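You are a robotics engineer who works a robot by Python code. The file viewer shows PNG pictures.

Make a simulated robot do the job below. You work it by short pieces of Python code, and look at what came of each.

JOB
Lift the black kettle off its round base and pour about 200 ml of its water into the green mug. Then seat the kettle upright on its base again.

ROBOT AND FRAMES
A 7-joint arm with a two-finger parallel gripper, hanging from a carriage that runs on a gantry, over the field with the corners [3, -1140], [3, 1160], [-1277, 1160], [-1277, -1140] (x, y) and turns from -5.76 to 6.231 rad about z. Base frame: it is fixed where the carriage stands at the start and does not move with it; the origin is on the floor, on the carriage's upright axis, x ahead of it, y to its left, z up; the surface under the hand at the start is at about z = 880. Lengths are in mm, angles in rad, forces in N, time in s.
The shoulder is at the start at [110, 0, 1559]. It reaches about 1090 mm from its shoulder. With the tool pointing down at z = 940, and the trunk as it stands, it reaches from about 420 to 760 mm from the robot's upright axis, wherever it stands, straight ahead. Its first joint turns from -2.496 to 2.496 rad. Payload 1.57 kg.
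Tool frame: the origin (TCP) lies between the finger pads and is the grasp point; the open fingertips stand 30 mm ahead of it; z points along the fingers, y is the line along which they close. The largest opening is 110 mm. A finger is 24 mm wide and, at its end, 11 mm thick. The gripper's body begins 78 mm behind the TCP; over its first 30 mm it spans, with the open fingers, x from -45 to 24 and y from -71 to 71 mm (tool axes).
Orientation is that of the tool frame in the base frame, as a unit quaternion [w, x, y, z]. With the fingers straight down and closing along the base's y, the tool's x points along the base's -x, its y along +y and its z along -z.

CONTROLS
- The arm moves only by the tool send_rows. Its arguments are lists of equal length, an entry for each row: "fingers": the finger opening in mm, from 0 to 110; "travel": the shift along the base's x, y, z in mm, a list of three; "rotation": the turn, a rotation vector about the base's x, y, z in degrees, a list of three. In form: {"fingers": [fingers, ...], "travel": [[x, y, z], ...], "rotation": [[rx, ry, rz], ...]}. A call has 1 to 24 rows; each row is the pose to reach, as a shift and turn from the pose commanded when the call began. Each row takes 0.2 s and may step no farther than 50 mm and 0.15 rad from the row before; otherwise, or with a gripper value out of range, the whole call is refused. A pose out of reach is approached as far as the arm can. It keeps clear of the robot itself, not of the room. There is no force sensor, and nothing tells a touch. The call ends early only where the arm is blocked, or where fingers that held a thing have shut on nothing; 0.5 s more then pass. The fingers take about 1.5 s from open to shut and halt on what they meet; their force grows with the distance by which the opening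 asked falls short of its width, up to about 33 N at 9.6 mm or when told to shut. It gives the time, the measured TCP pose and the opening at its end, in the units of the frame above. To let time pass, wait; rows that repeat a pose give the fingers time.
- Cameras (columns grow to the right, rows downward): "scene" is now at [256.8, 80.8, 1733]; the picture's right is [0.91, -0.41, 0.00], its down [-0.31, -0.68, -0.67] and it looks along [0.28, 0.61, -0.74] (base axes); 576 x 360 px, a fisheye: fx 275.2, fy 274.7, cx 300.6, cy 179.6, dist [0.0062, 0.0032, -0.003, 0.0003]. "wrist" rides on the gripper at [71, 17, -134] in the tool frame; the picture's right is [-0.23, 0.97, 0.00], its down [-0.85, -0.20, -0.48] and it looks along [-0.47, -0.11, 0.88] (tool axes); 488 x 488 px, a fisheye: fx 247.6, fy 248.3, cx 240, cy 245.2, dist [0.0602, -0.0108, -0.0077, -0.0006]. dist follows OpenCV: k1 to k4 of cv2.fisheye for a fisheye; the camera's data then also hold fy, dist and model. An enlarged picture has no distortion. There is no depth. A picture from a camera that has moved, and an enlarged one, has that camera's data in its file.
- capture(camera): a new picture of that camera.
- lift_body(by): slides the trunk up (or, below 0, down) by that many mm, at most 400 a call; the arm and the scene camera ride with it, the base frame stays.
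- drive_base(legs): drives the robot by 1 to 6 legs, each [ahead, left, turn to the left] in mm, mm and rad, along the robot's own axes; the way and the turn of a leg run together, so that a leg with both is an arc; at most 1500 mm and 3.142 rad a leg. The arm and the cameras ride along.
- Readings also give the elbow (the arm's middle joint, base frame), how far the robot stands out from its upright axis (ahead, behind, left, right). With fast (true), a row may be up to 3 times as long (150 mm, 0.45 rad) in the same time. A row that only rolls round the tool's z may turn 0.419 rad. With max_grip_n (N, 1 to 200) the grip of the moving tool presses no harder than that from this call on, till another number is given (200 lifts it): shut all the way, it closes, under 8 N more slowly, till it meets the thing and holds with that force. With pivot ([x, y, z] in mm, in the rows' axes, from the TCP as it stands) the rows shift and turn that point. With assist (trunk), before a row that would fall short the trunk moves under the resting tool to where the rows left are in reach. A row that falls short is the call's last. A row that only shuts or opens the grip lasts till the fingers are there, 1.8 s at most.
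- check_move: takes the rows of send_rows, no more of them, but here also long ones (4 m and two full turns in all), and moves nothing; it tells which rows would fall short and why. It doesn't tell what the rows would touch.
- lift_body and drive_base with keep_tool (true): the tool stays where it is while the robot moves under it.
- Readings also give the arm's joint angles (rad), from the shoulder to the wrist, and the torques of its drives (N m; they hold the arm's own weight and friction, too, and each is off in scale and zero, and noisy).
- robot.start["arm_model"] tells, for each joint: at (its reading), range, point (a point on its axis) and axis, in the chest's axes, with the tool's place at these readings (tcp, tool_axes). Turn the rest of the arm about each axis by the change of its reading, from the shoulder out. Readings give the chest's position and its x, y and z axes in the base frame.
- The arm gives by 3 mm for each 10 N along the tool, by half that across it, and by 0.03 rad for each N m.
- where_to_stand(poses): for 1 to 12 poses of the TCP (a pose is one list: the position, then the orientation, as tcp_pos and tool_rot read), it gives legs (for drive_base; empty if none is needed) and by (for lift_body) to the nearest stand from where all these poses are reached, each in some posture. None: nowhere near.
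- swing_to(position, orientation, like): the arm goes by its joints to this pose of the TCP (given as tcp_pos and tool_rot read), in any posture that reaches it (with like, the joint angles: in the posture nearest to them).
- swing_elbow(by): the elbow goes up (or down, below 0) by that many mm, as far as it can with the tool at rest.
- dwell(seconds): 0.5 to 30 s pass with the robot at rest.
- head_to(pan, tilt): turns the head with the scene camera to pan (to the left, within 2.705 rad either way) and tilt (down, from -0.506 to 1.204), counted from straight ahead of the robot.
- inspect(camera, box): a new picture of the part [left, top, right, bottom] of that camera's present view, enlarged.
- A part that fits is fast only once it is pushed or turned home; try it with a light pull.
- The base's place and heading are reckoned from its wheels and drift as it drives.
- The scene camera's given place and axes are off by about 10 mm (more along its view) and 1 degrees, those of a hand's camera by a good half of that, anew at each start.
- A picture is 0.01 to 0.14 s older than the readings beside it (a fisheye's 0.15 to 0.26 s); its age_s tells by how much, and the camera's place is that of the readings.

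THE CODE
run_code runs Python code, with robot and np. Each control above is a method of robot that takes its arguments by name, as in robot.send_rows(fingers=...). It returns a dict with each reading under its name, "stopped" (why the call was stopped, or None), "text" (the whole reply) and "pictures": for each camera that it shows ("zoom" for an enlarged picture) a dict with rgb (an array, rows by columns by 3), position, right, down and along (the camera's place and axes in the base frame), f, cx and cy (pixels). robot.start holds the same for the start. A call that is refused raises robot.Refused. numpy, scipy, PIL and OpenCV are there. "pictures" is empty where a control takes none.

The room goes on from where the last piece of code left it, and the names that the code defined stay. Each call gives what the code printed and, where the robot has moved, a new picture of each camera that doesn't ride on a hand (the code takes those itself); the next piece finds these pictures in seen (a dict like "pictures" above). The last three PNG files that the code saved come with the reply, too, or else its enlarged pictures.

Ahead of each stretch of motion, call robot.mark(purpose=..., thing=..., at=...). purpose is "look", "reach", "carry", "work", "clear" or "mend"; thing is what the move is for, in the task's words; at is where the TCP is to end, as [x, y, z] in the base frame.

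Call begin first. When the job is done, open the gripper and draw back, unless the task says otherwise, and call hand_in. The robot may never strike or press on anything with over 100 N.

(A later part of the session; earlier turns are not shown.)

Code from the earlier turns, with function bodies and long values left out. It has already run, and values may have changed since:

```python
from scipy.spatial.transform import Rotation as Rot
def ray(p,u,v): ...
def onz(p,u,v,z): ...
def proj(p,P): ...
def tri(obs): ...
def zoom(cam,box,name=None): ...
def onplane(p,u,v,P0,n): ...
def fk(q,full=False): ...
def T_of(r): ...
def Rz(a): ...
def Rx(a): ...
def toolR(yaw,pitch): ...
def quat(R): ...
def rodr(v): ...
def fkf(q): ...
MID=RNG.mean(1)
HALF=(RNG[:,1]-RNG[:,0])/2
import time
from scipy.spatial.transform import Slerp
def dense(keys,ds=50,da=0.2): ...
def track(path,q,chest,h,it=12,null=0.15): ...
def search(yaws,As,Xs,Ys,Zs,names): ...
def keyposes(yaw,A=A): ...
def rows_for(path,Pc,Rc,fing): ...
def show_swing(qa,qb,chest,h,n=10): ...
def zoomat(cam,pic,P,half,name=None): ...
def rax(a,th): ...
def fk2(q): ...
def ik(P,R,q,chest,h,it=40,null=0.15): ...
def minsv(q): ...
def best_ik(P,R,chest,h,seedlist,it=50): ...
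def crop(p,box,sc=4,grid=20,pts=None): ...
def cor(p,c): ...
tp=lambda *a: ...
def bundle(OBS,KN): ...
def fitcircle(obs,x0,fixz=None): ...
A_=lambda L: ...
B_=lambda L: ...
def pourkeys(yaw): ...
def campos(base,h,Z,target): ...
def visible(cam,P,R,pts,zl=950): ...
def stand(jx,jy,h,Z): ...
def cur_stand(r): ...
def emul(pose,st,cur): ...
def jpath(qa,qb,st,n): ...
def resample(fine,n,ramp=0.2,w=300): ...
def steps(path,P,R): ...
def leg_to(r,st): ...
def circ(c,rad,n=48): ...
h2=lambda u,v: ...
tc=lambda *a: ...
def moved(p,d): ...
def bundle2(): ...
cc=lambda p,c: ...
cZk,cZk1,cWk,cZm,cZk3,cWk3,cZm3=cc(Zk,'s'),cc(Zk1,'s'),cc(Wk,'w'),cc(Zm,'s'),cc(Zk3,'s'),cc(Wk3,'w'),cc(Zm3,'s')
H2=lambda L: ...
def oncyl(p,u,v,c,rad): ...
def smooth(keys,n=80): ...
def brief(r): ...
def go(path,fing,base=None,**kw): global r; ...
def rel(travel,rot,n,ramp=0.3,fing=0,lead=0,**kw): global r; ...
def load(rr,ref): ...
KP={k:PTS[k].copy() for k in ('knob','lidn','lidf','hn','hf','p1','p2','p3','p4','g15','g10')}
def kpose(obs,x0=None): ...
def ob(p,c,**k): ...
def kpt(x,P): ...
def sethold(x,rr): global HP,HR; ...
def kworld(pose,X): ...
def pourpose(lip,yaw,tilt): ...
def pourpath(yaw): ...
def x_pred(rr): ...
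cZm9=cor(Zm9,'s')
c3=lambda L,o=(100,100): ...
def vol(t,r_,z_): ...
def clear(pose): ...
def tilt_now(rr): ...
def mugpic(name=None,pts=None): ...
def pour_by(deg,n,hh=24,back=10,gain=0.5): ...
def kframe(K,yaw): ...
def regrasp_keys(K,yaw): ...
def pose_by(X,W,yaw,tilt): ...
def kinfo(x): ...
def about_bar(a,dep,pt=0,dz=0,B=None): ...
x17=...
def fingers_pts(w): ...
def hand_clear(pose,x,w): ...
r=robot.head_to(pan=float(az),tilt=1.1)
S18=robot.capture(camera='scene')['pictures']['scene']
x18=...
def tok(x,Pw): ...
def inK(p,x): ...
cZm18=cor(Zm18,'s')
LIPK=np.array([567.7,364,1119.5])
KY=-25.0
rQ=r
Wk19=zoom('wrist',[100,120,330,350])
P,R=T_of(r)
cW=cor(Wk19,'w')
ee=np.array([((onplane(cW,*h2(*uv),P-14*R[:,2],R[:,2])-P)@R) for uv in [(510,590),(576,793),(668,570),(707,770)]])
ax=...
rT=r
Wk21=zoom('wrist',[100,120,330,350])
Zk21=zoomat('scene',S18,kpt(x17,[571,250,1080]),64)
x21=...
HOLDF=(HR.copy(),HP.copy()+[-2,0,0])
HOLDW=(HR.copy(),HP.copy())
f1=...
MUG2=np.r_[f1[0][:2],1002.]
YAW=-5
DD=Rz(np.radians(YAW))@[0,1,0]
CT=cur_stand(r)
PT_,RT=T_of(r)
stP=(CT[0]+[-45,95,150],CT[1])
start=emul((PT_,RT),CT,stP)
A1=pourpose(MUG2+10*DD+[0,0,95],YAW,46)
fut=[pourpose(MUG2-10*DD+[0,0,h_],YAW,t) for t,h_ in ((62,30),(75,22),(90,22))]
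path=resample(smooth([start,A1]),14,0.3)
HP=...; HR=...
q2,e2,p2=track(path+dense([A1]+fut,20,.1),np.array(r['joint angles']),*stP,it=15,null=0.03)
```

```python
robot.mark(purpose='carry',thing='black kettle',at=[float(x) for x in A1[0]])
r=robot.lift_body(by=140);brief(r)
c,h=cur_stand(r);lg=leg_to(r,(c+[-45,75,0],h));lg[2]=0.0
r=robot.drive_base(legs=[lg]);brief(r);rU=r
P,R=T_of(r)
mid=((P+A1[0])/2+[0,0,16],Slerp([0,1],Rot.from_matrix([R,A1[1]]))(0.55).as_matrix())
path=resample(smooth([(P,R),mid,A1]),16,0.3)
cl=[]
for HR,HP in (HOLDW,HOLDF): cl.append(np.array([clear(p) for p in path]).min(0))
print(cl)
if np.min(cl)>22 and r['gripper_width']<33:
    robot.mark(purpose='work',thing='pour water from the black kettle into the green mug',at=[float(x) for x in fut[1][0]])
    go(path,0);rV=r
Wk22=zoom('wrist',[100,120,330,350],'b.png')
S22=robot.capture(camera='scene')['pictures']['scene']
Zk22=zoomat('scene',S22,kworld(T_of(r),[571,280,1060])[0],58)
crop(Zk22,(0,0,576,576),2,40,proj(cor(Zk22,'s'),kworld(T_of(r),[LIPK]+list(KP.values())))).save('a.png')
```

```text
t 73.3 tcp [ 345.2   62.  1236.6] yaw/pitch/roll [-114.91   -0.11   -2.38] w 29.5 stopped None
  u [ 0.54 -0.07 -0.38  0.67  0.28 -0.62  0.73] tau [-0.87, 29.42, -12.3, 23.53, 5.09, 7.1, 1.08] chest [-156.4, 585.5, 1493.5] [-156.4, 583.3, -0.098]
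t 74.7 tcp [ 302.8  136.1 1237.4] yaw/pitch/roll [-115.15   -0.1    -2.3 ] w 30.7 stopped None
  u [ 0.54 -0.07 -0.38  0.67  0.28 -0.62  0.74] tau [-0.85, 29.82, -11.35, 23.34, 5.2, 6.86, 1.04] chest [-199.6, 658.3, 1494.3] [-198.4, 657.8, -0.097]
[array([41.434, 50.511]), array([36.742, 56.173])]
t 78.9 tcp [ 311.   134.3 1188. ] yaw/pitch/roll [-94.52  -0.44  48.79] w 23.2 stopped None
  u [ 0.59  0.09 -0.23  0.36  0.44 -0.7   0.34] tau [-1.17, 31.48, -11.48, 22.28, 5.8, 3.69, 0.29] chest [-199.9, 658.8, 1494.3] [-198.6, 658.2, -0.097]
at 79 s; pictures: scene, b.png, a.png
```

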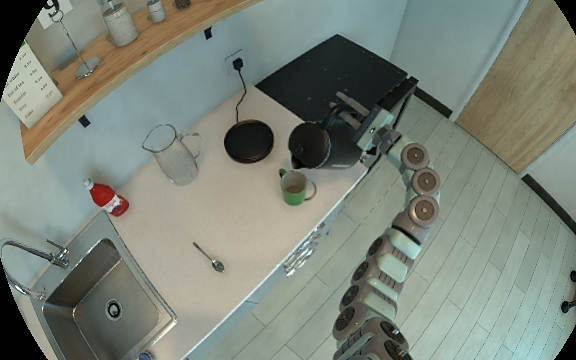

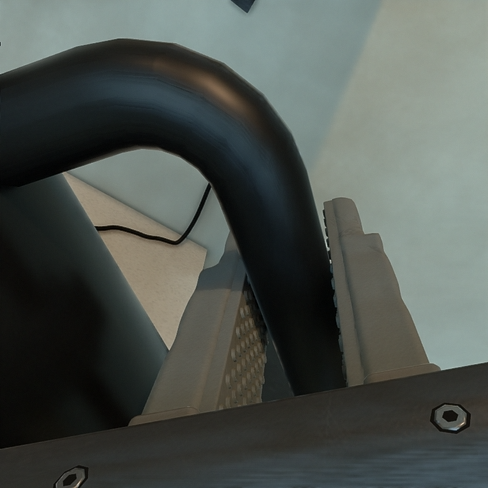

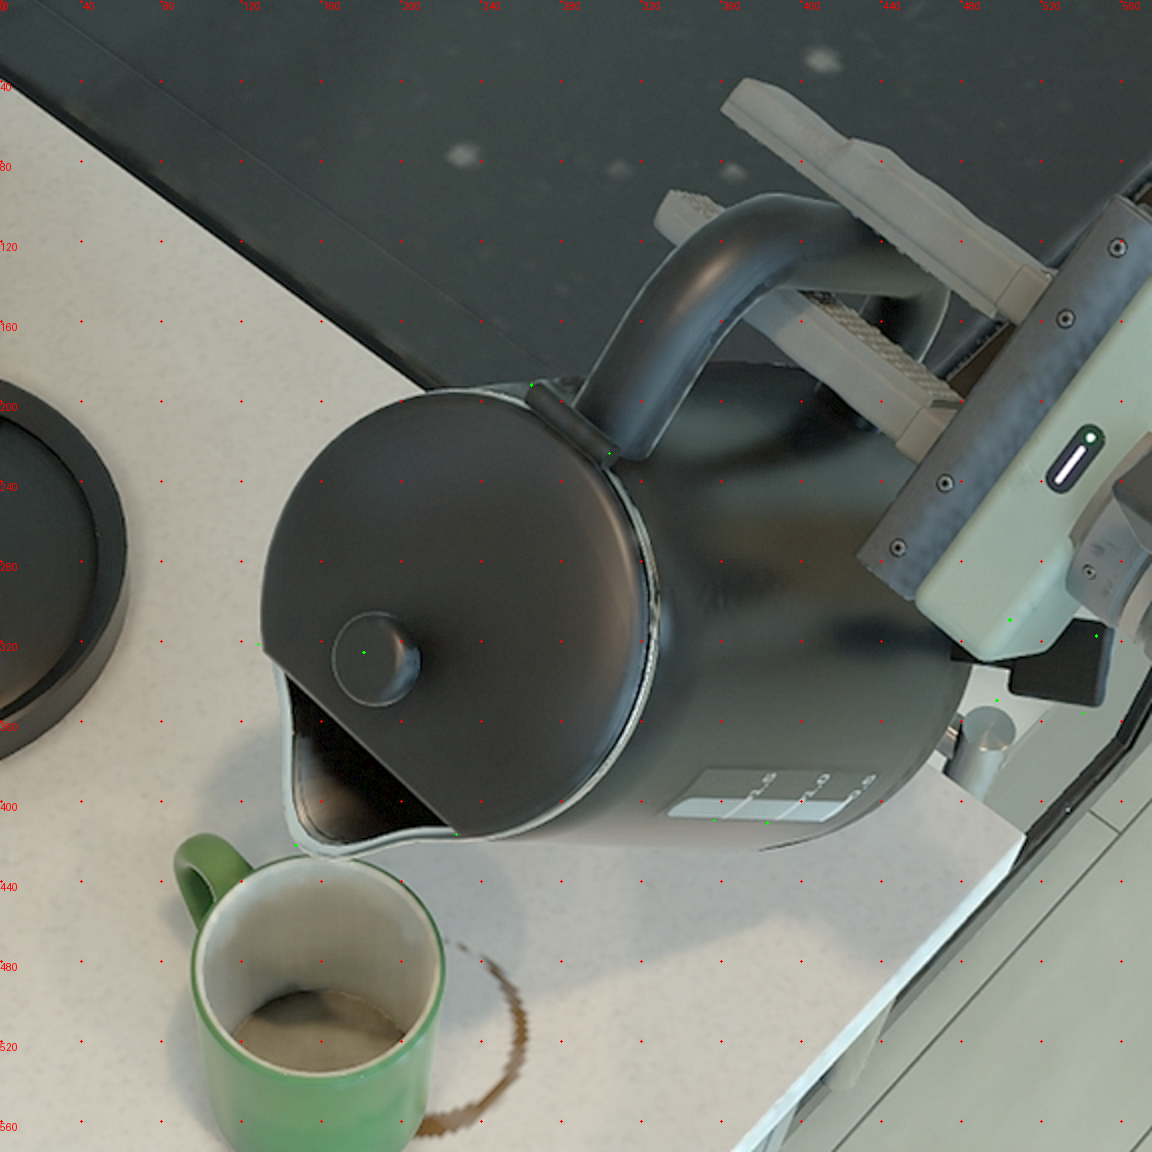

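```python
x22=kpose(ob(Zk22,'s',knob=h2(370,660),lidn=h2(460,836),lidf=h2(265,654),hn=h2(613,459),hf=h2(533,390),p1=h2(1009,695),p4=h2(1101,705),g15=h2(722,816),g10=h2(775,819)),x_pred(rV));kinfo(x22);kinfo(x_pred(rV))
sethold(x22,rV)
cZk22=cor(Zk22,'s')
f1=fitcircle([(cZk22,H2([(400,880),(435,920),(446,965),(430,1020),(385,1062),(320,1078),(250,1062),(205,1020),(191,970),(205,918),(250,876)]))],[310,323,1002,40],1002.1);print(f1)
MUG2=np.r_[f1[0][:2],1002.]
print(proj(cZk22,kworld(T_of(r),LIPK))*2+1,kworld(T_of(r),LIPK)-MUG2)
P,R=T_of(r);YAW=Rot.from_matrix(R@HR).as_euler('ZXY',degrees=True)[0];DD=Rz(np.radians(YAW))@[0,1,0]
tgt=pourpose(MUG2-10*DD+[0,0,30],YAW,64)
path=resample(smooth([(P,R),tgt]),10,0.35);cl=np.array([clear(p) for p in path]);print(cl.T.round())
if cl.min()>18: go(path,0)
rW=r;print('tilt',round(tilt_now(r),2),'lip-mug',(kworld(T_of(r),LIPK)[0]-MUG2).round(1))
def mugpic(name=None,pts=None):
    Z=zoomat('scene',S22,MUG2+[0,0,-5],20)
    if name: crop(Z,(120,100,460,460),3,20,None if pts is None else proj(cor(Z,'s'),pts)).save(name)
    return Z
Zm23=mugpic('a.png',kworld(T_of(r),LIPK))
```

```text
shift [-271.5    5.   118.7] rot [-47.53   1.81  -5.19] rms px 1.21
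bottom centre [ 296.1  135.  1019.1] front [301.3 186.  963. ] back [ 291.    83.9 1075.2] bar [ 295.1  135.2 1187.9] yaw,pitch,roll [ -5.78 -47.55  -0.63]
bottom centre [ 297.7  138.9 1016.1] front [302.8 191.4 961.4] back [ 292.7   86.3 1070.8] bar [ 296.9  134.5 1184.9] yaw,pitch,roll [ -5.46 -46.03  -0.33]
(array([ 314.7,  324.7, 1002. ,   39.5]), np.float64(0.45))
[[304.178 848.198]] [[-4.142  9.92  92.417]]
[[46. 46. 45. 43. 41. 38. 33. 28. 25. 24.]
 [57. 56. 53. 50. 48. 46. 44. 43. 43. 43.]]
t 81.3 tcp [ 318.4  147.9 1179.2] yaw/pitch/roll [-92.76  -2.76  64.82] w 23.0 stopped None
  u [ 0.57  0.06 -0.2   0.4   0.44 -0.69  0.26] tau [-1.16, 32.77, -11.62, 23.24, 5.75, 4.13, -0.15] chest [-199.3, 659.0, 1493.7] [-198.6, 658.2, -0.097]
tilt 63.61 lip-mug [-0.9 -9.8 32.4]
at 82 s; pictures: scene, a.png
```

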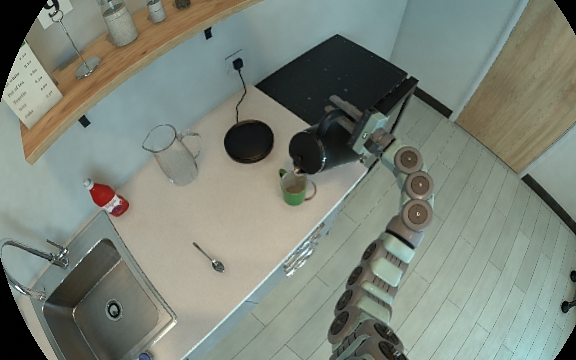

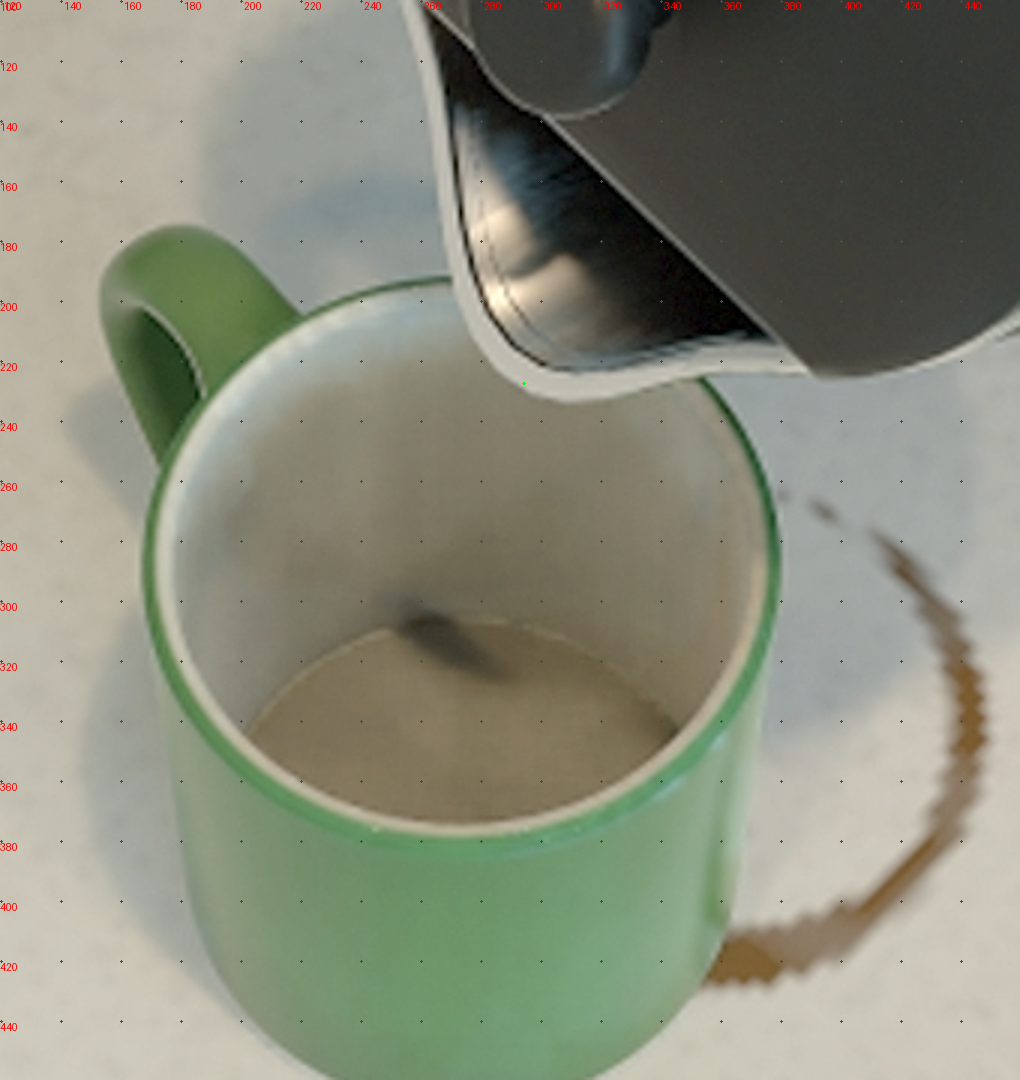

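```python
pour_by(4,6,18,10)
Zm24=mugpic('a.png',kworld(T_of(r),LIPK))
```

```text
t 84.0 tcp [ 318.5  157.5 1182.4] yaw/pitch/roll [-92.36  -3.29  68.73] w 23.0 stopped None
  u [ 0.57  0.04 -0.19  0.43  0.44 -0.69  0.24] tau [-1.31, 33.07, -11.85, 23.59, 5.78, 4.44, -0.33] chest [-199.3, 659.0, 1493.7] [-198.6, 658.2, -0.097]
tilt 67.53 lip-mug [ -1.5 -10.4  24.6]
at 85 s; pictures: scene, a.png
```

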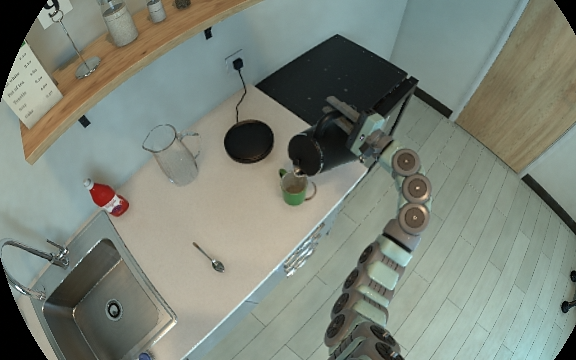

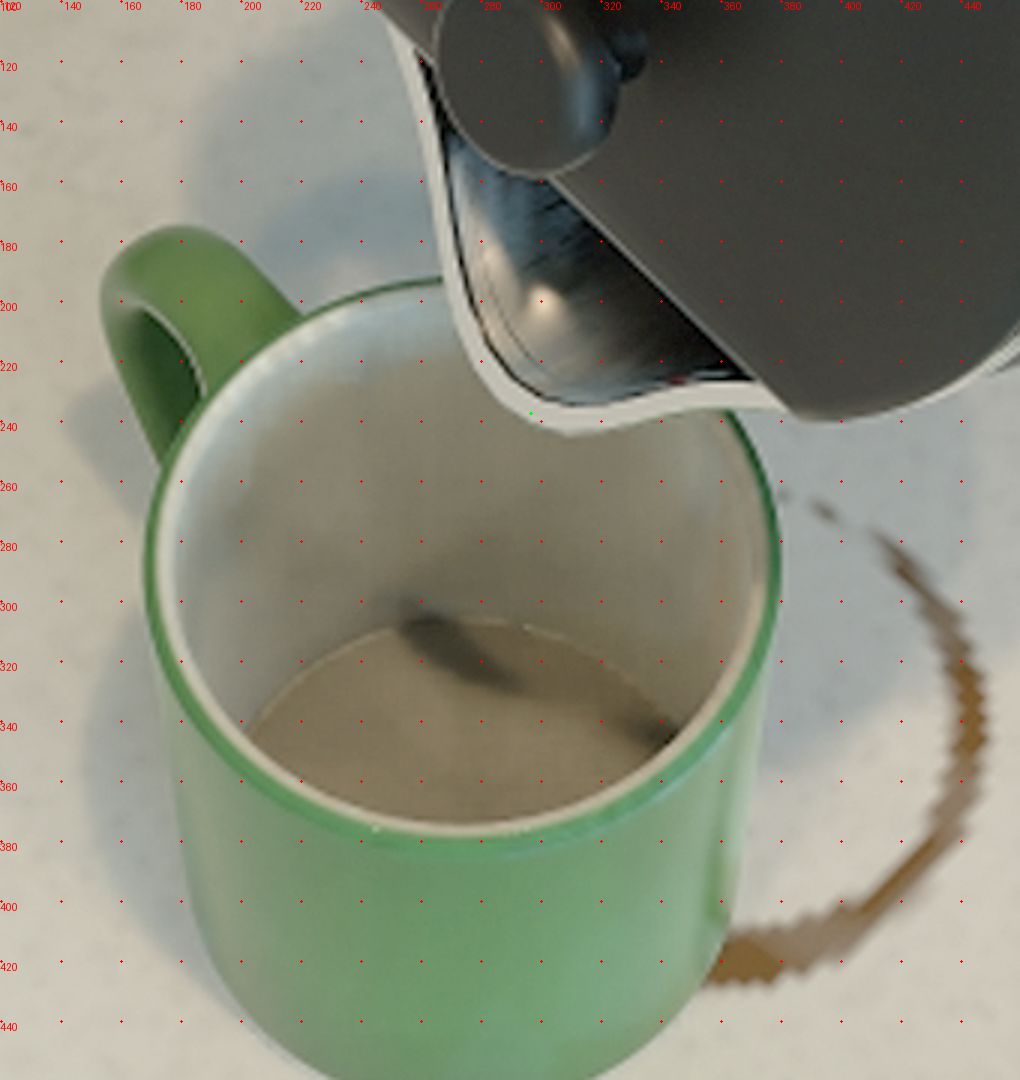

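```python
pour_by(3.8,6,19,10)
Zm25=mugpic('a.png',kworld(T_of(r),LIPK))
```

```text
t 87.1 tcp [ 321.3  168.7 1191.6] yaw/pitch/roll [-91.85  -3.77  72.8 ] w 23.0 stopped None
  u [ 0.56  0.02 -0.19  0.47  0.43 -0.69  0.23] tau [-1.03, 34.18, -11.7, 23.39, 5.73, 5.2, -0.56] chest [-199.3, 659.0, 1493.6] [-198.6, 658.2, -0.097]
tilt 71.6 lip-mug [  0.2 -10.7  23.1]
at 88 s; pictures: scene, a.png
```

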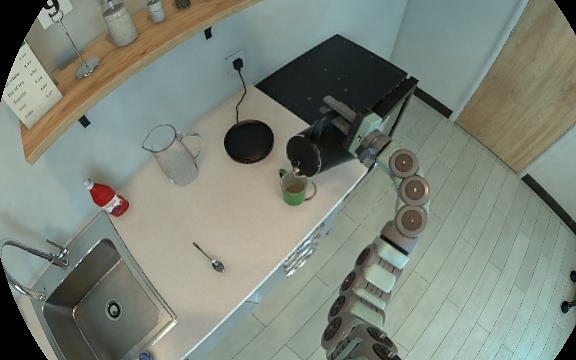

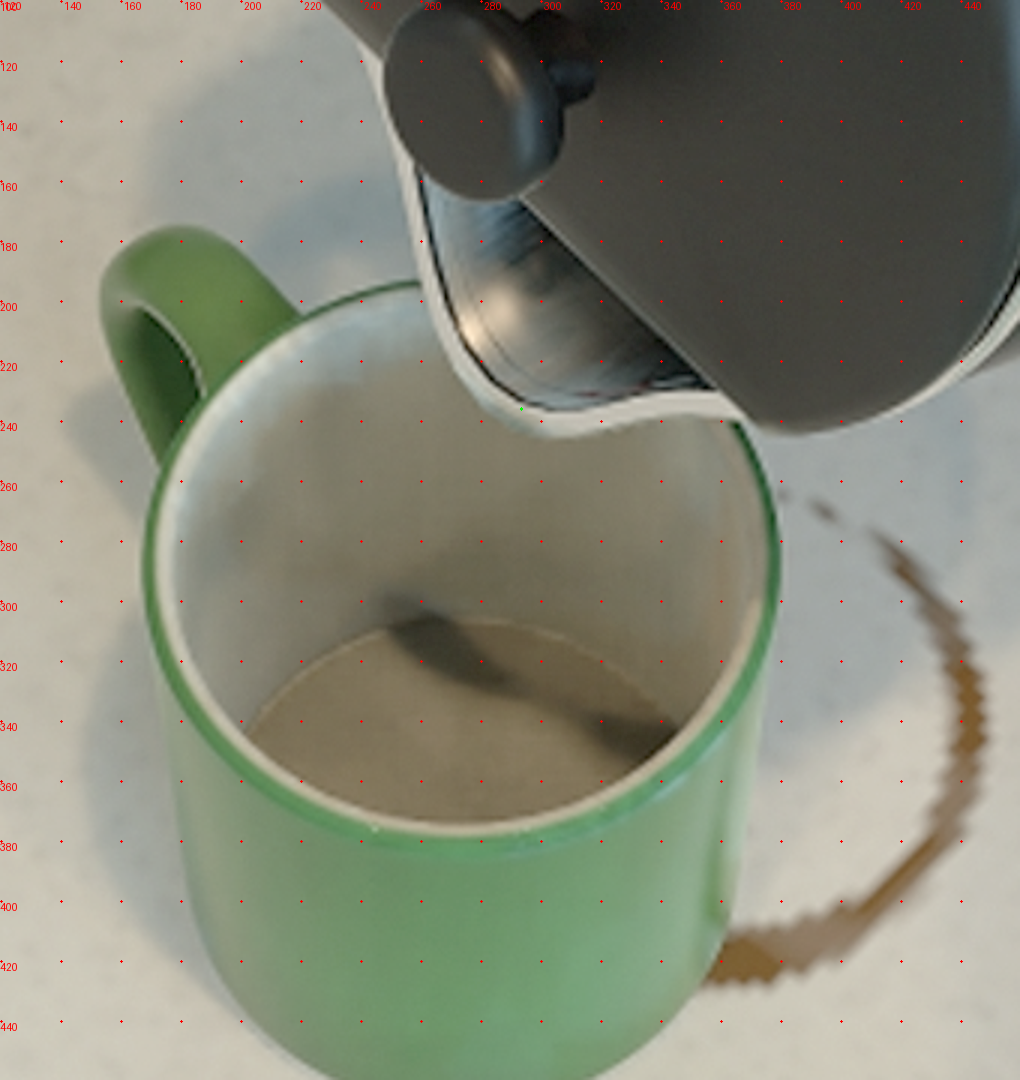

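```python
pour_by(3.6,6,19,10)
Zm26=mugpic('a.png',kworld(T_of(r),LIPK))
```

```text
t 90.7 tcp [ 320.3  178.  1195.9] yaw/pitch/roll [-89.55  -6.23  76.19] w 23.0 stopped None
  u [ 0.55  0.01 -0.19  0.51  0.43 -0.69  0.23] tau [-1.12, 33.24, -10.54, 25.1, 5.43, 5.51, -0.52] chest [-199.2, 659.0, 1493.7] [-198.6, 658.2, -0.097]
tilt 75.03 lip-mug [ -2.7 -11.4  19.2]
at 91 s; pictures: scene, a.png
```

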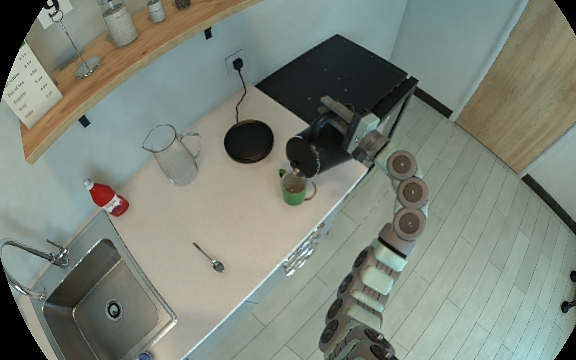

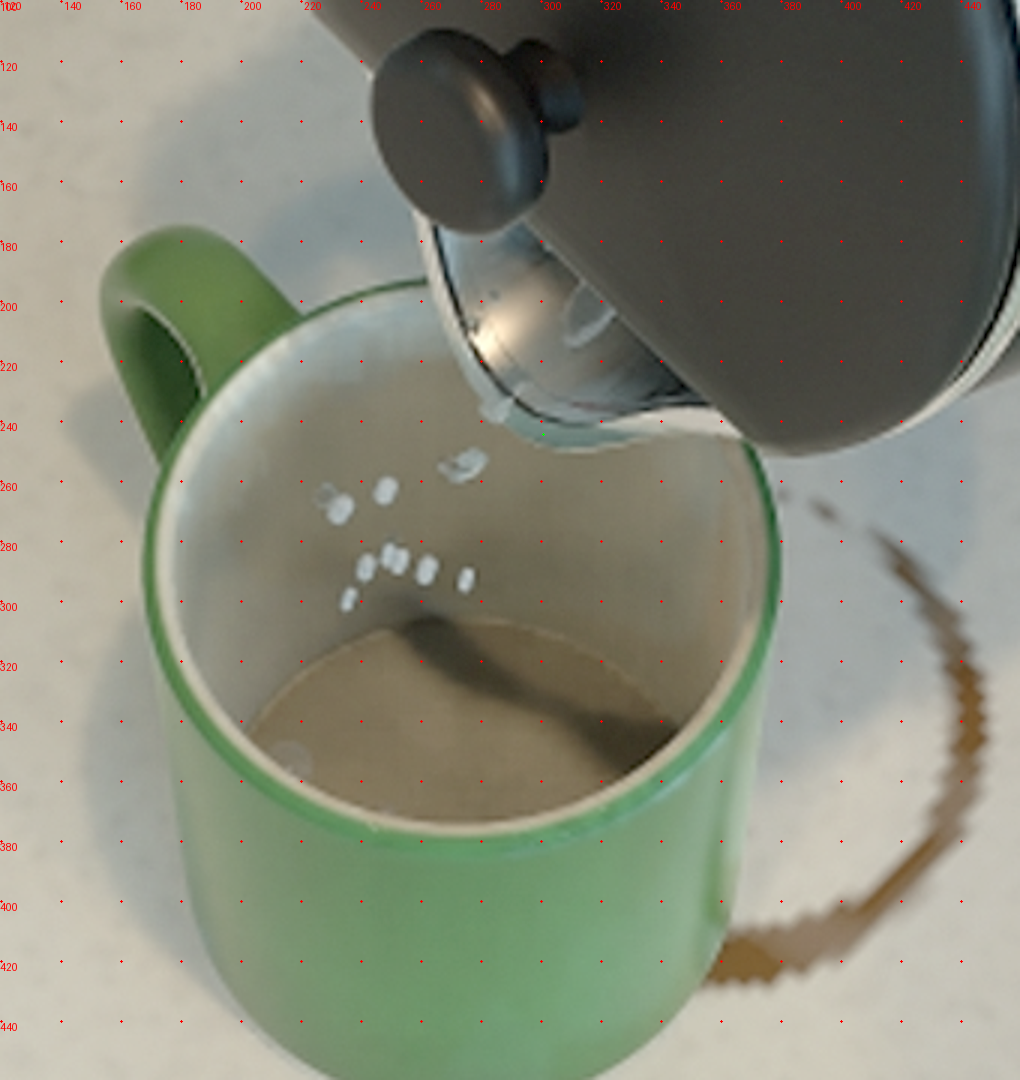

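```python
def levels(zs,rad=35.3):
    a=np.radians(np.arange(-130,31,20));return np.concatenate([np.c_[MUG2[0]+rad*np.cos(a),MUG2[1]+rad*np.sin(a),0*a+z] for z in zs])
pour_by(2.5,8,20,13)
Zm27=mugpic('a.png')
time.sleep(2.0)
Zm28=mugpic('b.png')
```

```text
t 97.2 tcp [ 323.3  187.1 1202.2] yaw/pitch/roll [-89.04  -6.66  78.79] w 23.0 stopped None
  u [ 0.55 -0.   -0.18  0.53  0.43 -0.69  0.22] tau [-1.37, 35.18, -12.04, 19.91, 5.58, 5.94, -0.79] chest [-199.3, 659.0, 1493.7] [-198.6, 658.2, -0.097]
tilt 77.63 lip-mug [ -0.1 -10.4  19.6]
at 101 s; pictures: scene, a.png, b.png
```

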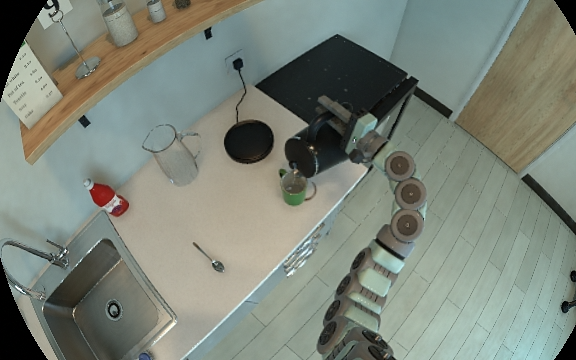

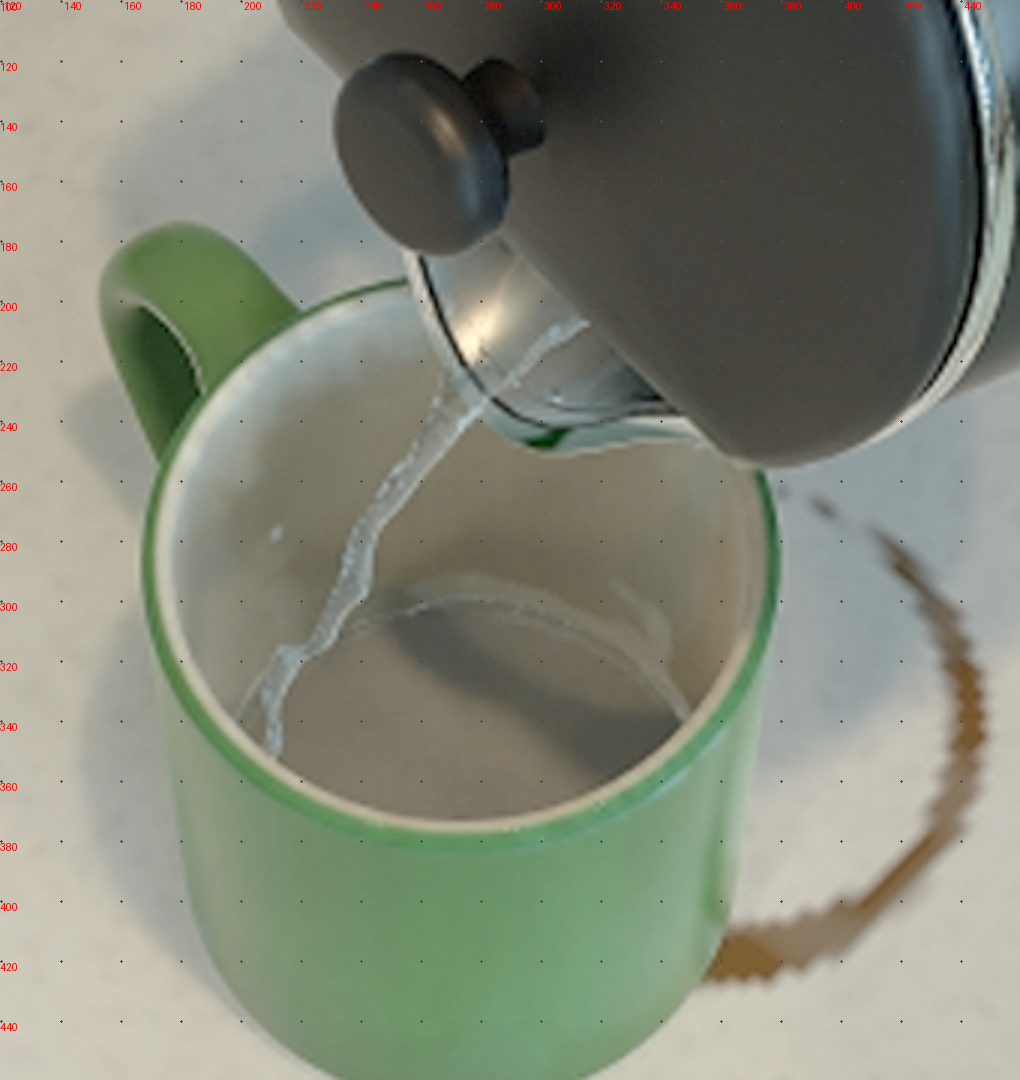

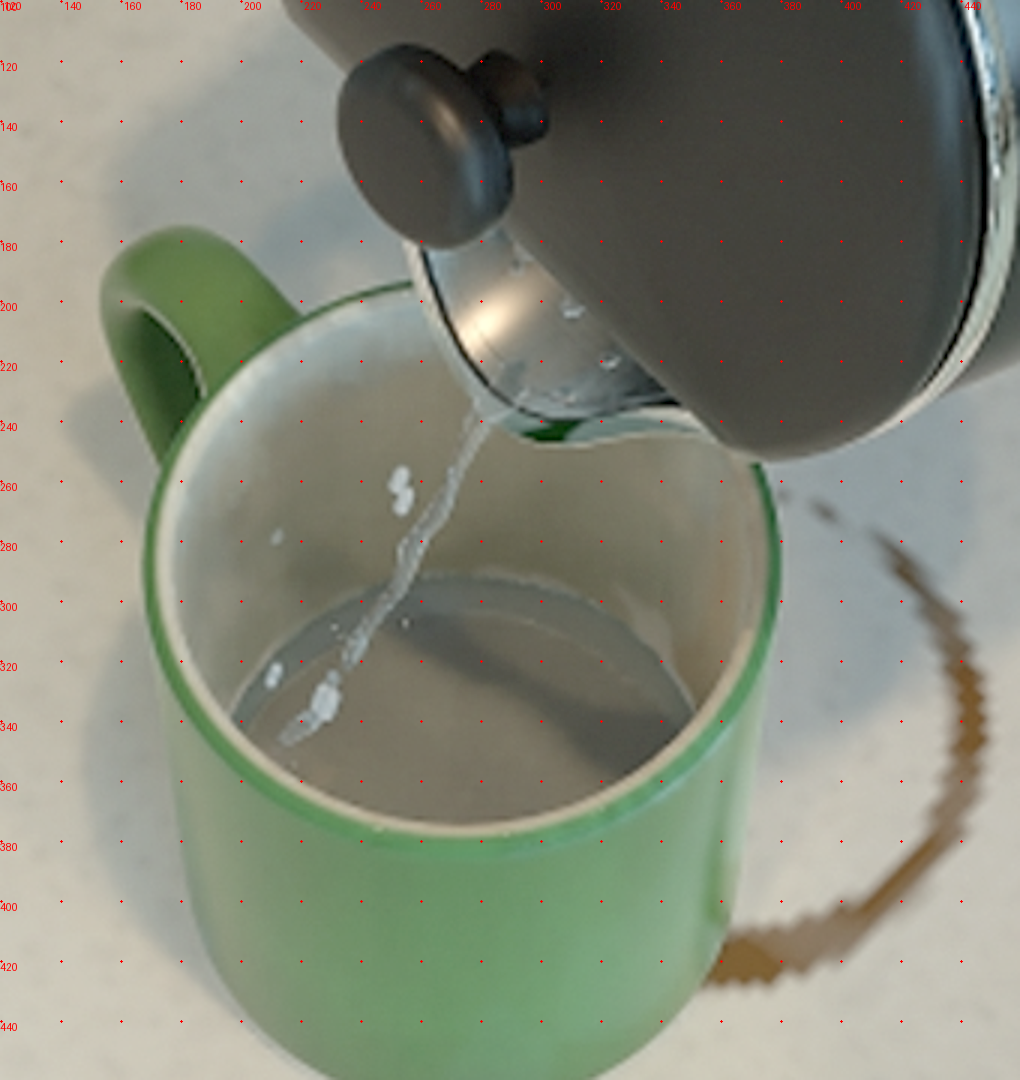

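```python
def raydist(p,u,v,c):
    o,d=ray(p,u,v);oc=o[:2]-c[:2];t=-(oc@d[:2])/(d[:2]@d[:2]);X=o+t*d;return round(float(np.linalg.norm(X[:2]-c[:2])),1),round(float(X[2]))
M18=np.array([312.1,325.4,1002])
print([raydist(cZm18,u,v,M18) for u,v in c3([(105,510),(128,610),(150,700),(170,790),(188,865),(896,480),(884,570),(872,680),(860,780),(846,850)])])
M3=np.array([309.3,323.2,1002])
print([raydist(cZm3,u,v,M3) for u,v in H2([(180,505),(215,590),(250,675),(280,745),(697,470),(703,560),(706,630)])])
M9=np.array([311,325.7,1002])
print([raydist(cZm9,u,v,M9) for u,v in c3([(257,420),(225,510),(195,605),(168,690),(815,630),(760,725),(700,825),(660,885)])])
print('layer',fitcircle([(cZm18,c3([(240,650),(280,585),(350,527),(440,488),(535,476),(630,492),(710,537),(780,612)]))],[312,325,915,34],915))
print('inner',fitcircle([(cZm18,c3([(515,98),(660,125),(790,220),(862,420),(835,560),(700,705),(490,759),(300,705),(170,575),(132,430),(190,255),(340,132)]))],[312,325,1001,36],1001))
Zm29=mugpic('a.png')
cZ=cor(Zm29,'s');c4=lambda L:c3(L,(120,100))
f1=fitcircle([(cZ,c4([(400,283),(300,316),(205,397),(150,505),(142,580),(175,700),(270,805),(460,856),(640,805),(745,700),(781,565),(770,490)]))],[310,323,1002,40],1002.1);print(f1)
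MUG3=np.r_[f1[0][:2],1002.]
print('dry',[round(oncyl(cZ,u,v,MUG3,34)[2],1) for u,v in c4([(255,720),(310,668),(380,632),(470,618),(560,637),(640,690)])])
print('wet',[round(oncyl(cZ,u,v,MUG3,35)[2],1) for u,v in c4([(237,710),(290,642),(360,595),(470,571),(580,600),(660,660),(690,705)])])
```

```text
[(40.1, 1000), (39.8, 975), (39.4, 951), (39.2, 926), (38.8, 903), (39.6, 994), (38.9, 971), (38.3, 942), (37.6, 913), (36.4, 891)]
[(39.9, 1008), (39.5, 975), (39.0, 939), (38.4, 907), (39.4, 971), (38.4, 935), (37.4, 904)]
[(38.7, 983), (38.7, 958), (38.2, 930), (37.7, 904), (40.2, 991), (39.6, 962), (38.7, 931), (37.7, 910)]
layer (array([312.8, 325.4, 915. ,  33.8]), np.float64(0.12))
inner (array([ 312.7,  324.9, 1001. ,   36.5]), np.float64(0.19))
(array([ 314. ,  325.9, 1002. ,   40.1]), np.float64(0.27))
dry [np.float64(916.8), np.float64(916.0), np.float64(916.3), np.float64(916.6), np.float64(916.1), np.float64(915.0)]
wet [np.float64(923.8), np.float64(926.0), np.float64(927.8), np.float64(929.2), np.float64(928.0), np.float64(927.2), np.float64(925.7)]
at 104 s; pictures: a.png
```

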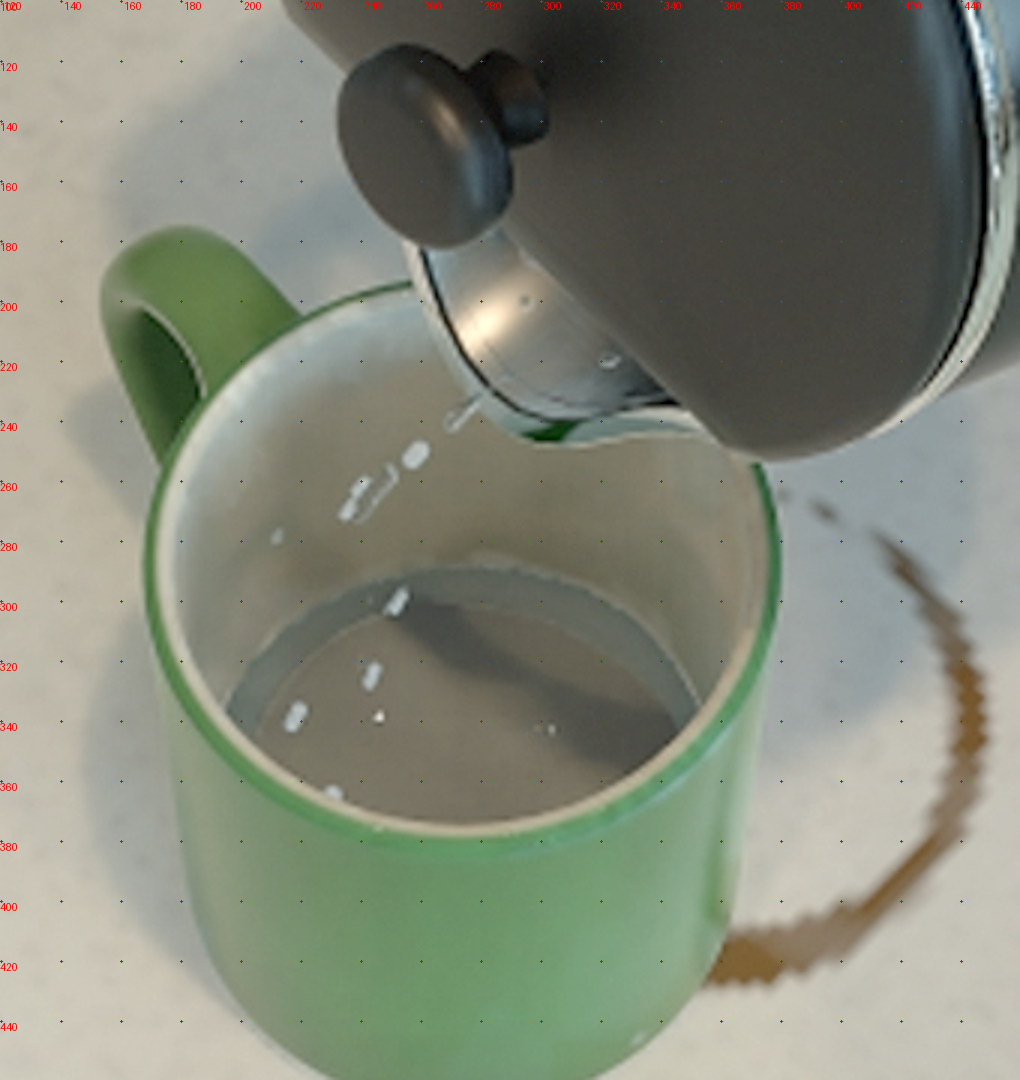

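```python
rin=lambda z:34+(z-916)*0.029
def mlv(z): zz=np.linspace(916,z,50);return np.pi*np.mean(rin(zz)**2)*(z-916)/1000
def level(Z,uvs):
    out=[]
    for u,v in c4(uvs):
        z=950
        for i in range(8): z=oncyl(cor(Z,'s'),u,v,MUG3,rin(z))[2]
        out.append(z)
    print(np.round(out,1),'ml',round(mlv(np.median(out))))
def marks():
    a=np.radians(np.array([-85,-70,-20,-5]));out=[]
    for V in (100,150,200):
        z=np.interp(V,[mlv(z) for z in range(917,1000)],range(917,1000));out.append(np.c_[MUG3[0]+rin(z)*np.cos(a),MUG3[1]+rin(z)*np.sin(a),0*a+z])
    return np.concatenate(out)
MK=marks();MUG2=MUG3
pour_by(5,18,20,17)
Zm30=mugpic('a.png',MK)
time.sleep(2.0)
Zm31=mugpic('b.png',MK)
```

```text
t 112.2 tcp [ 323.3  198.7 1211.7] yaw/pitch/roll [-85.06 -10.73  83.69] w 23.0 stopped None
  u [ 0.54 -0.02 -0.18  0.58  0.42 -0.69  0.21] tau [-0.91, 30.28, -10.08, 24.36, 4.99, 5.74, -0.68] chest [-199.2, 658.9, 1493.7] [-198.6, 658.2, -0.097]
tilt 82.57 lip-mug [ -0.5 -16.   18.9]
at 116 s; pictures: scene, a.png, b.png
```

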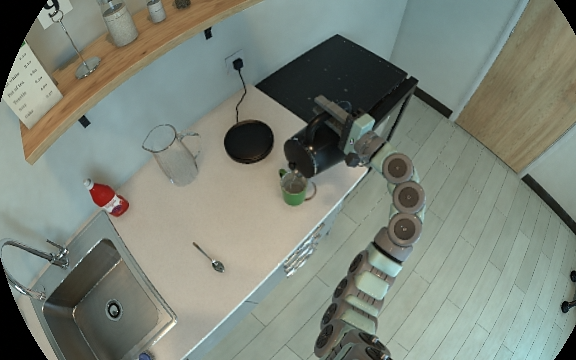

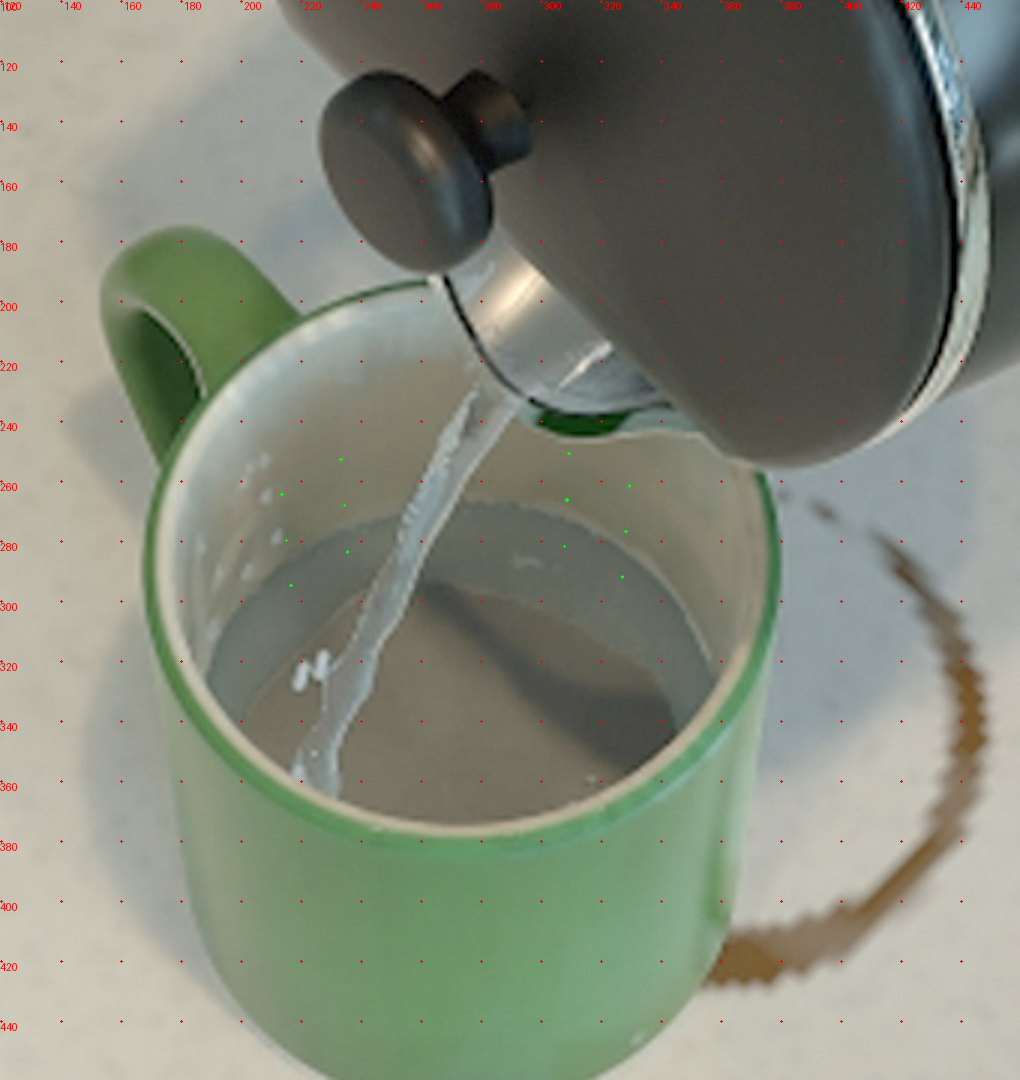

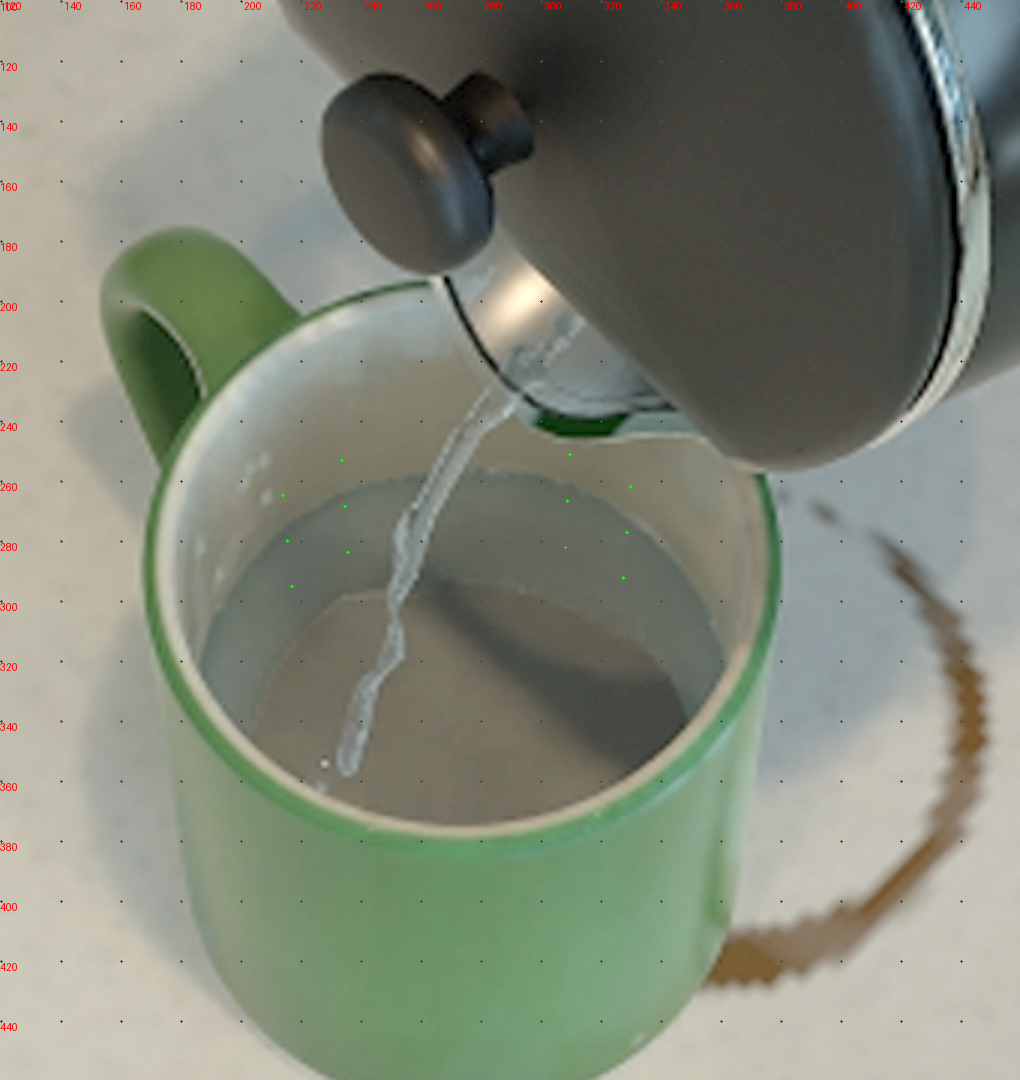

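```python
Zm32=mugpic('a.png',MK)
level(Zm31,[(205,650),(260,555),(340,497),(480,470),(570,485),(640,522),(700,597),(725,655)])
```

```text
[957.5 958.7 959.2 959.3 960.6 961.3 959.5 959.8] ml 163
at 119 s; pictures: a.png
```

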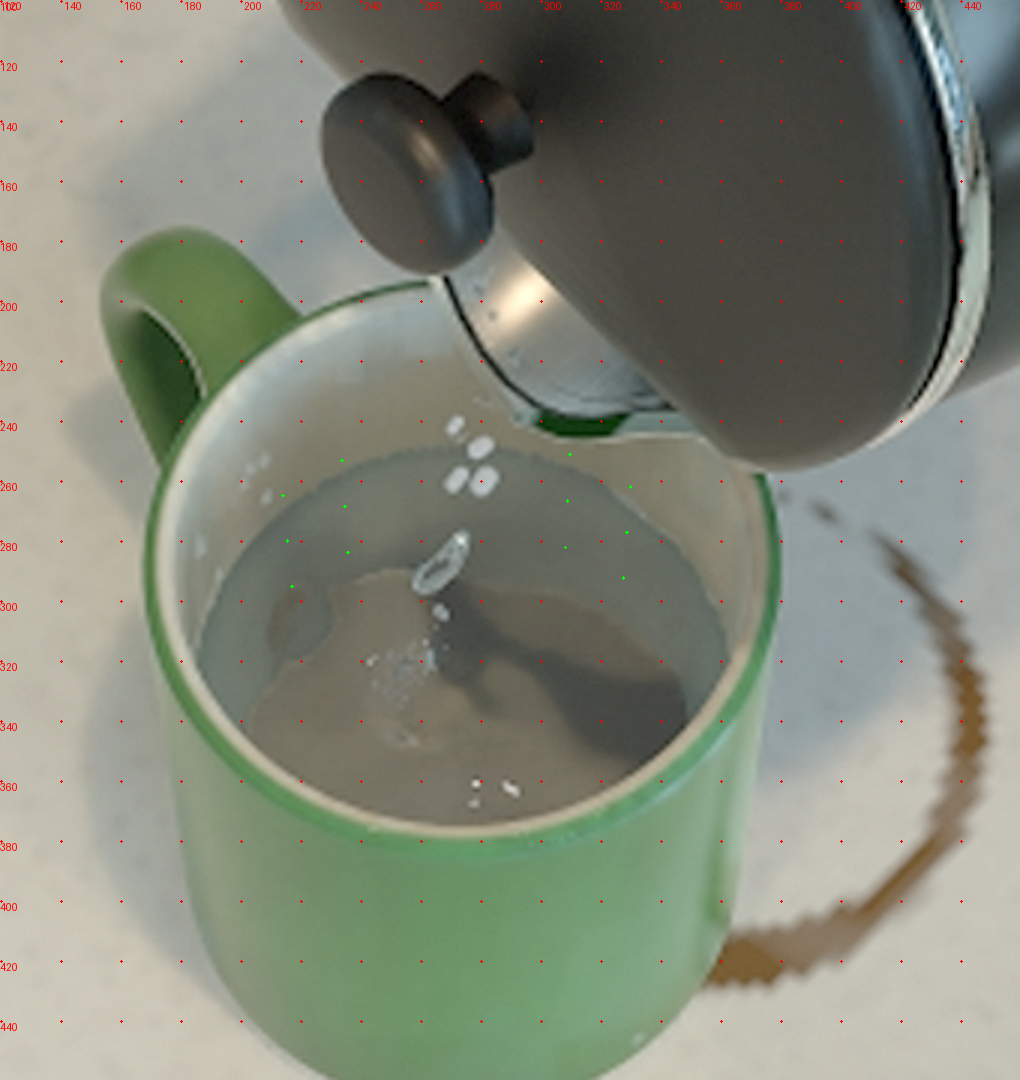

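```python
Zm33=mugpic('a.png',MK)
level(Zm32,[(203,635),(255,540),(340,474),(420,451),(540,457),(610,487),(680,552),(722,630)])
```

```text
[961.7 963.8 965.3 965.2 965.5 965.2 963.6 962.8] ml 184
at 123 s; pictures: a.png
```

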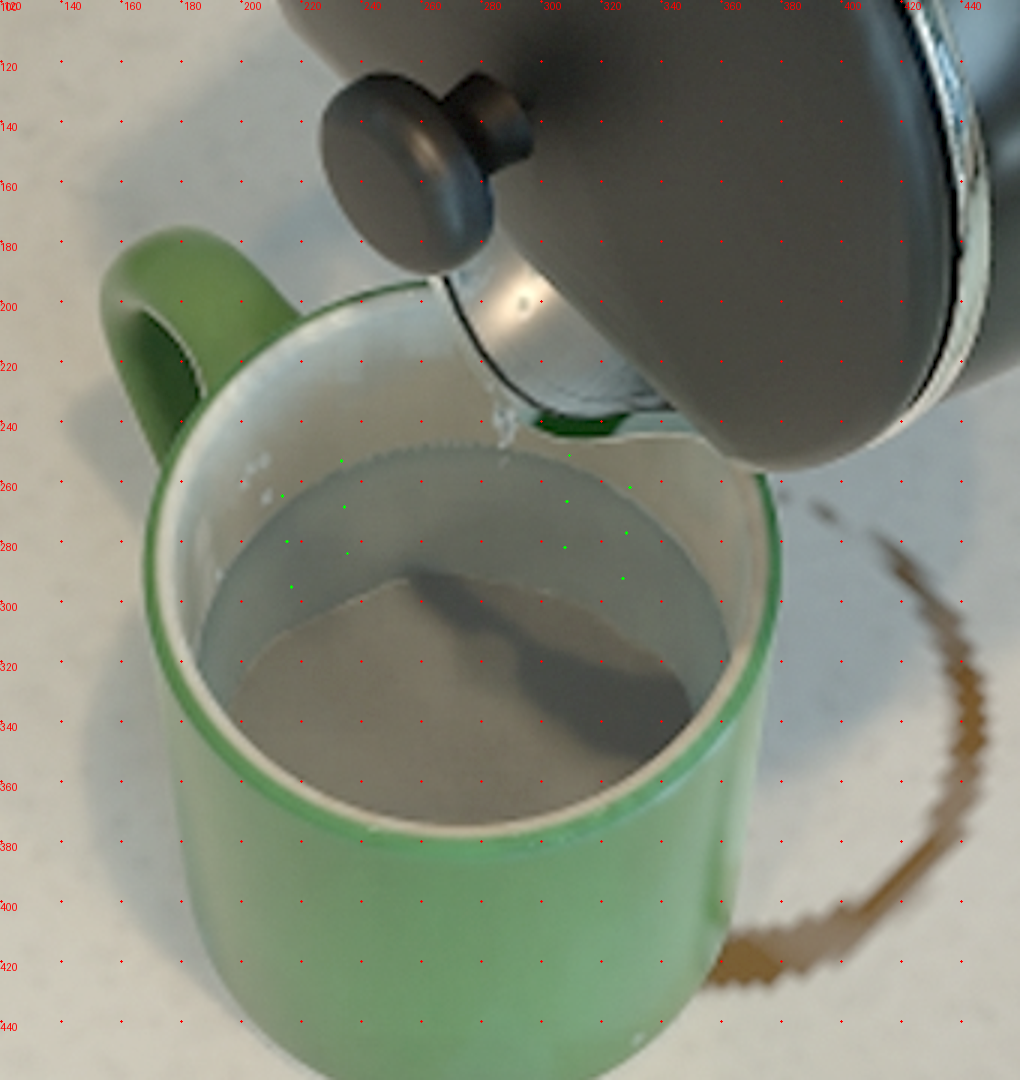

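```python
P,R=T_of(r);CV=cur_stand(r);HOLDF=(HR.copy(),HP.copy())
k1=pourpose(MUG2-14*DD+[0,0,24],YAW,73);k2=pourpose(MUG2-10*DD+[0,0,38],YAW,62)
path=resample(smooth([(P,R),k1,k2]),11,0.35);cl=np.array([clear(p) for p in path]);print(cl.min(0))
go(path,0);rX=r
Zm34=mugpic('a.png',MK)
Zb34=zoomat('scene',S22,[577,285,920],30);cZb34=cor(Zb34,'s')
crop(Zb34,(0,0,576,576),2,40,proj(cZb34,circ([578,285,927.3],90))).save('b.png')
Zo34=zoomat('scene',S22,[310,290,905],45,'c.png')
```

```text
[19.573 44.341]
t 129.5 tcp [ 315.4  147.5 1181.3] yaw/pitch/roll [-93.55  -2.28  63.81] w 23.0 stopped None
  u [ 0.58  0.06 -0.21  0.41  0.43 -0.69  0.26] tau [-0.52, 29.33, -10.37, 23.48, 5.26, 3.66, -0.14] chest [-199.2, 658.9, 1493.7] [-198.6, 658.2, -0.097]
at 130 s; pictures: scene, a.png, b.png, c.png
```

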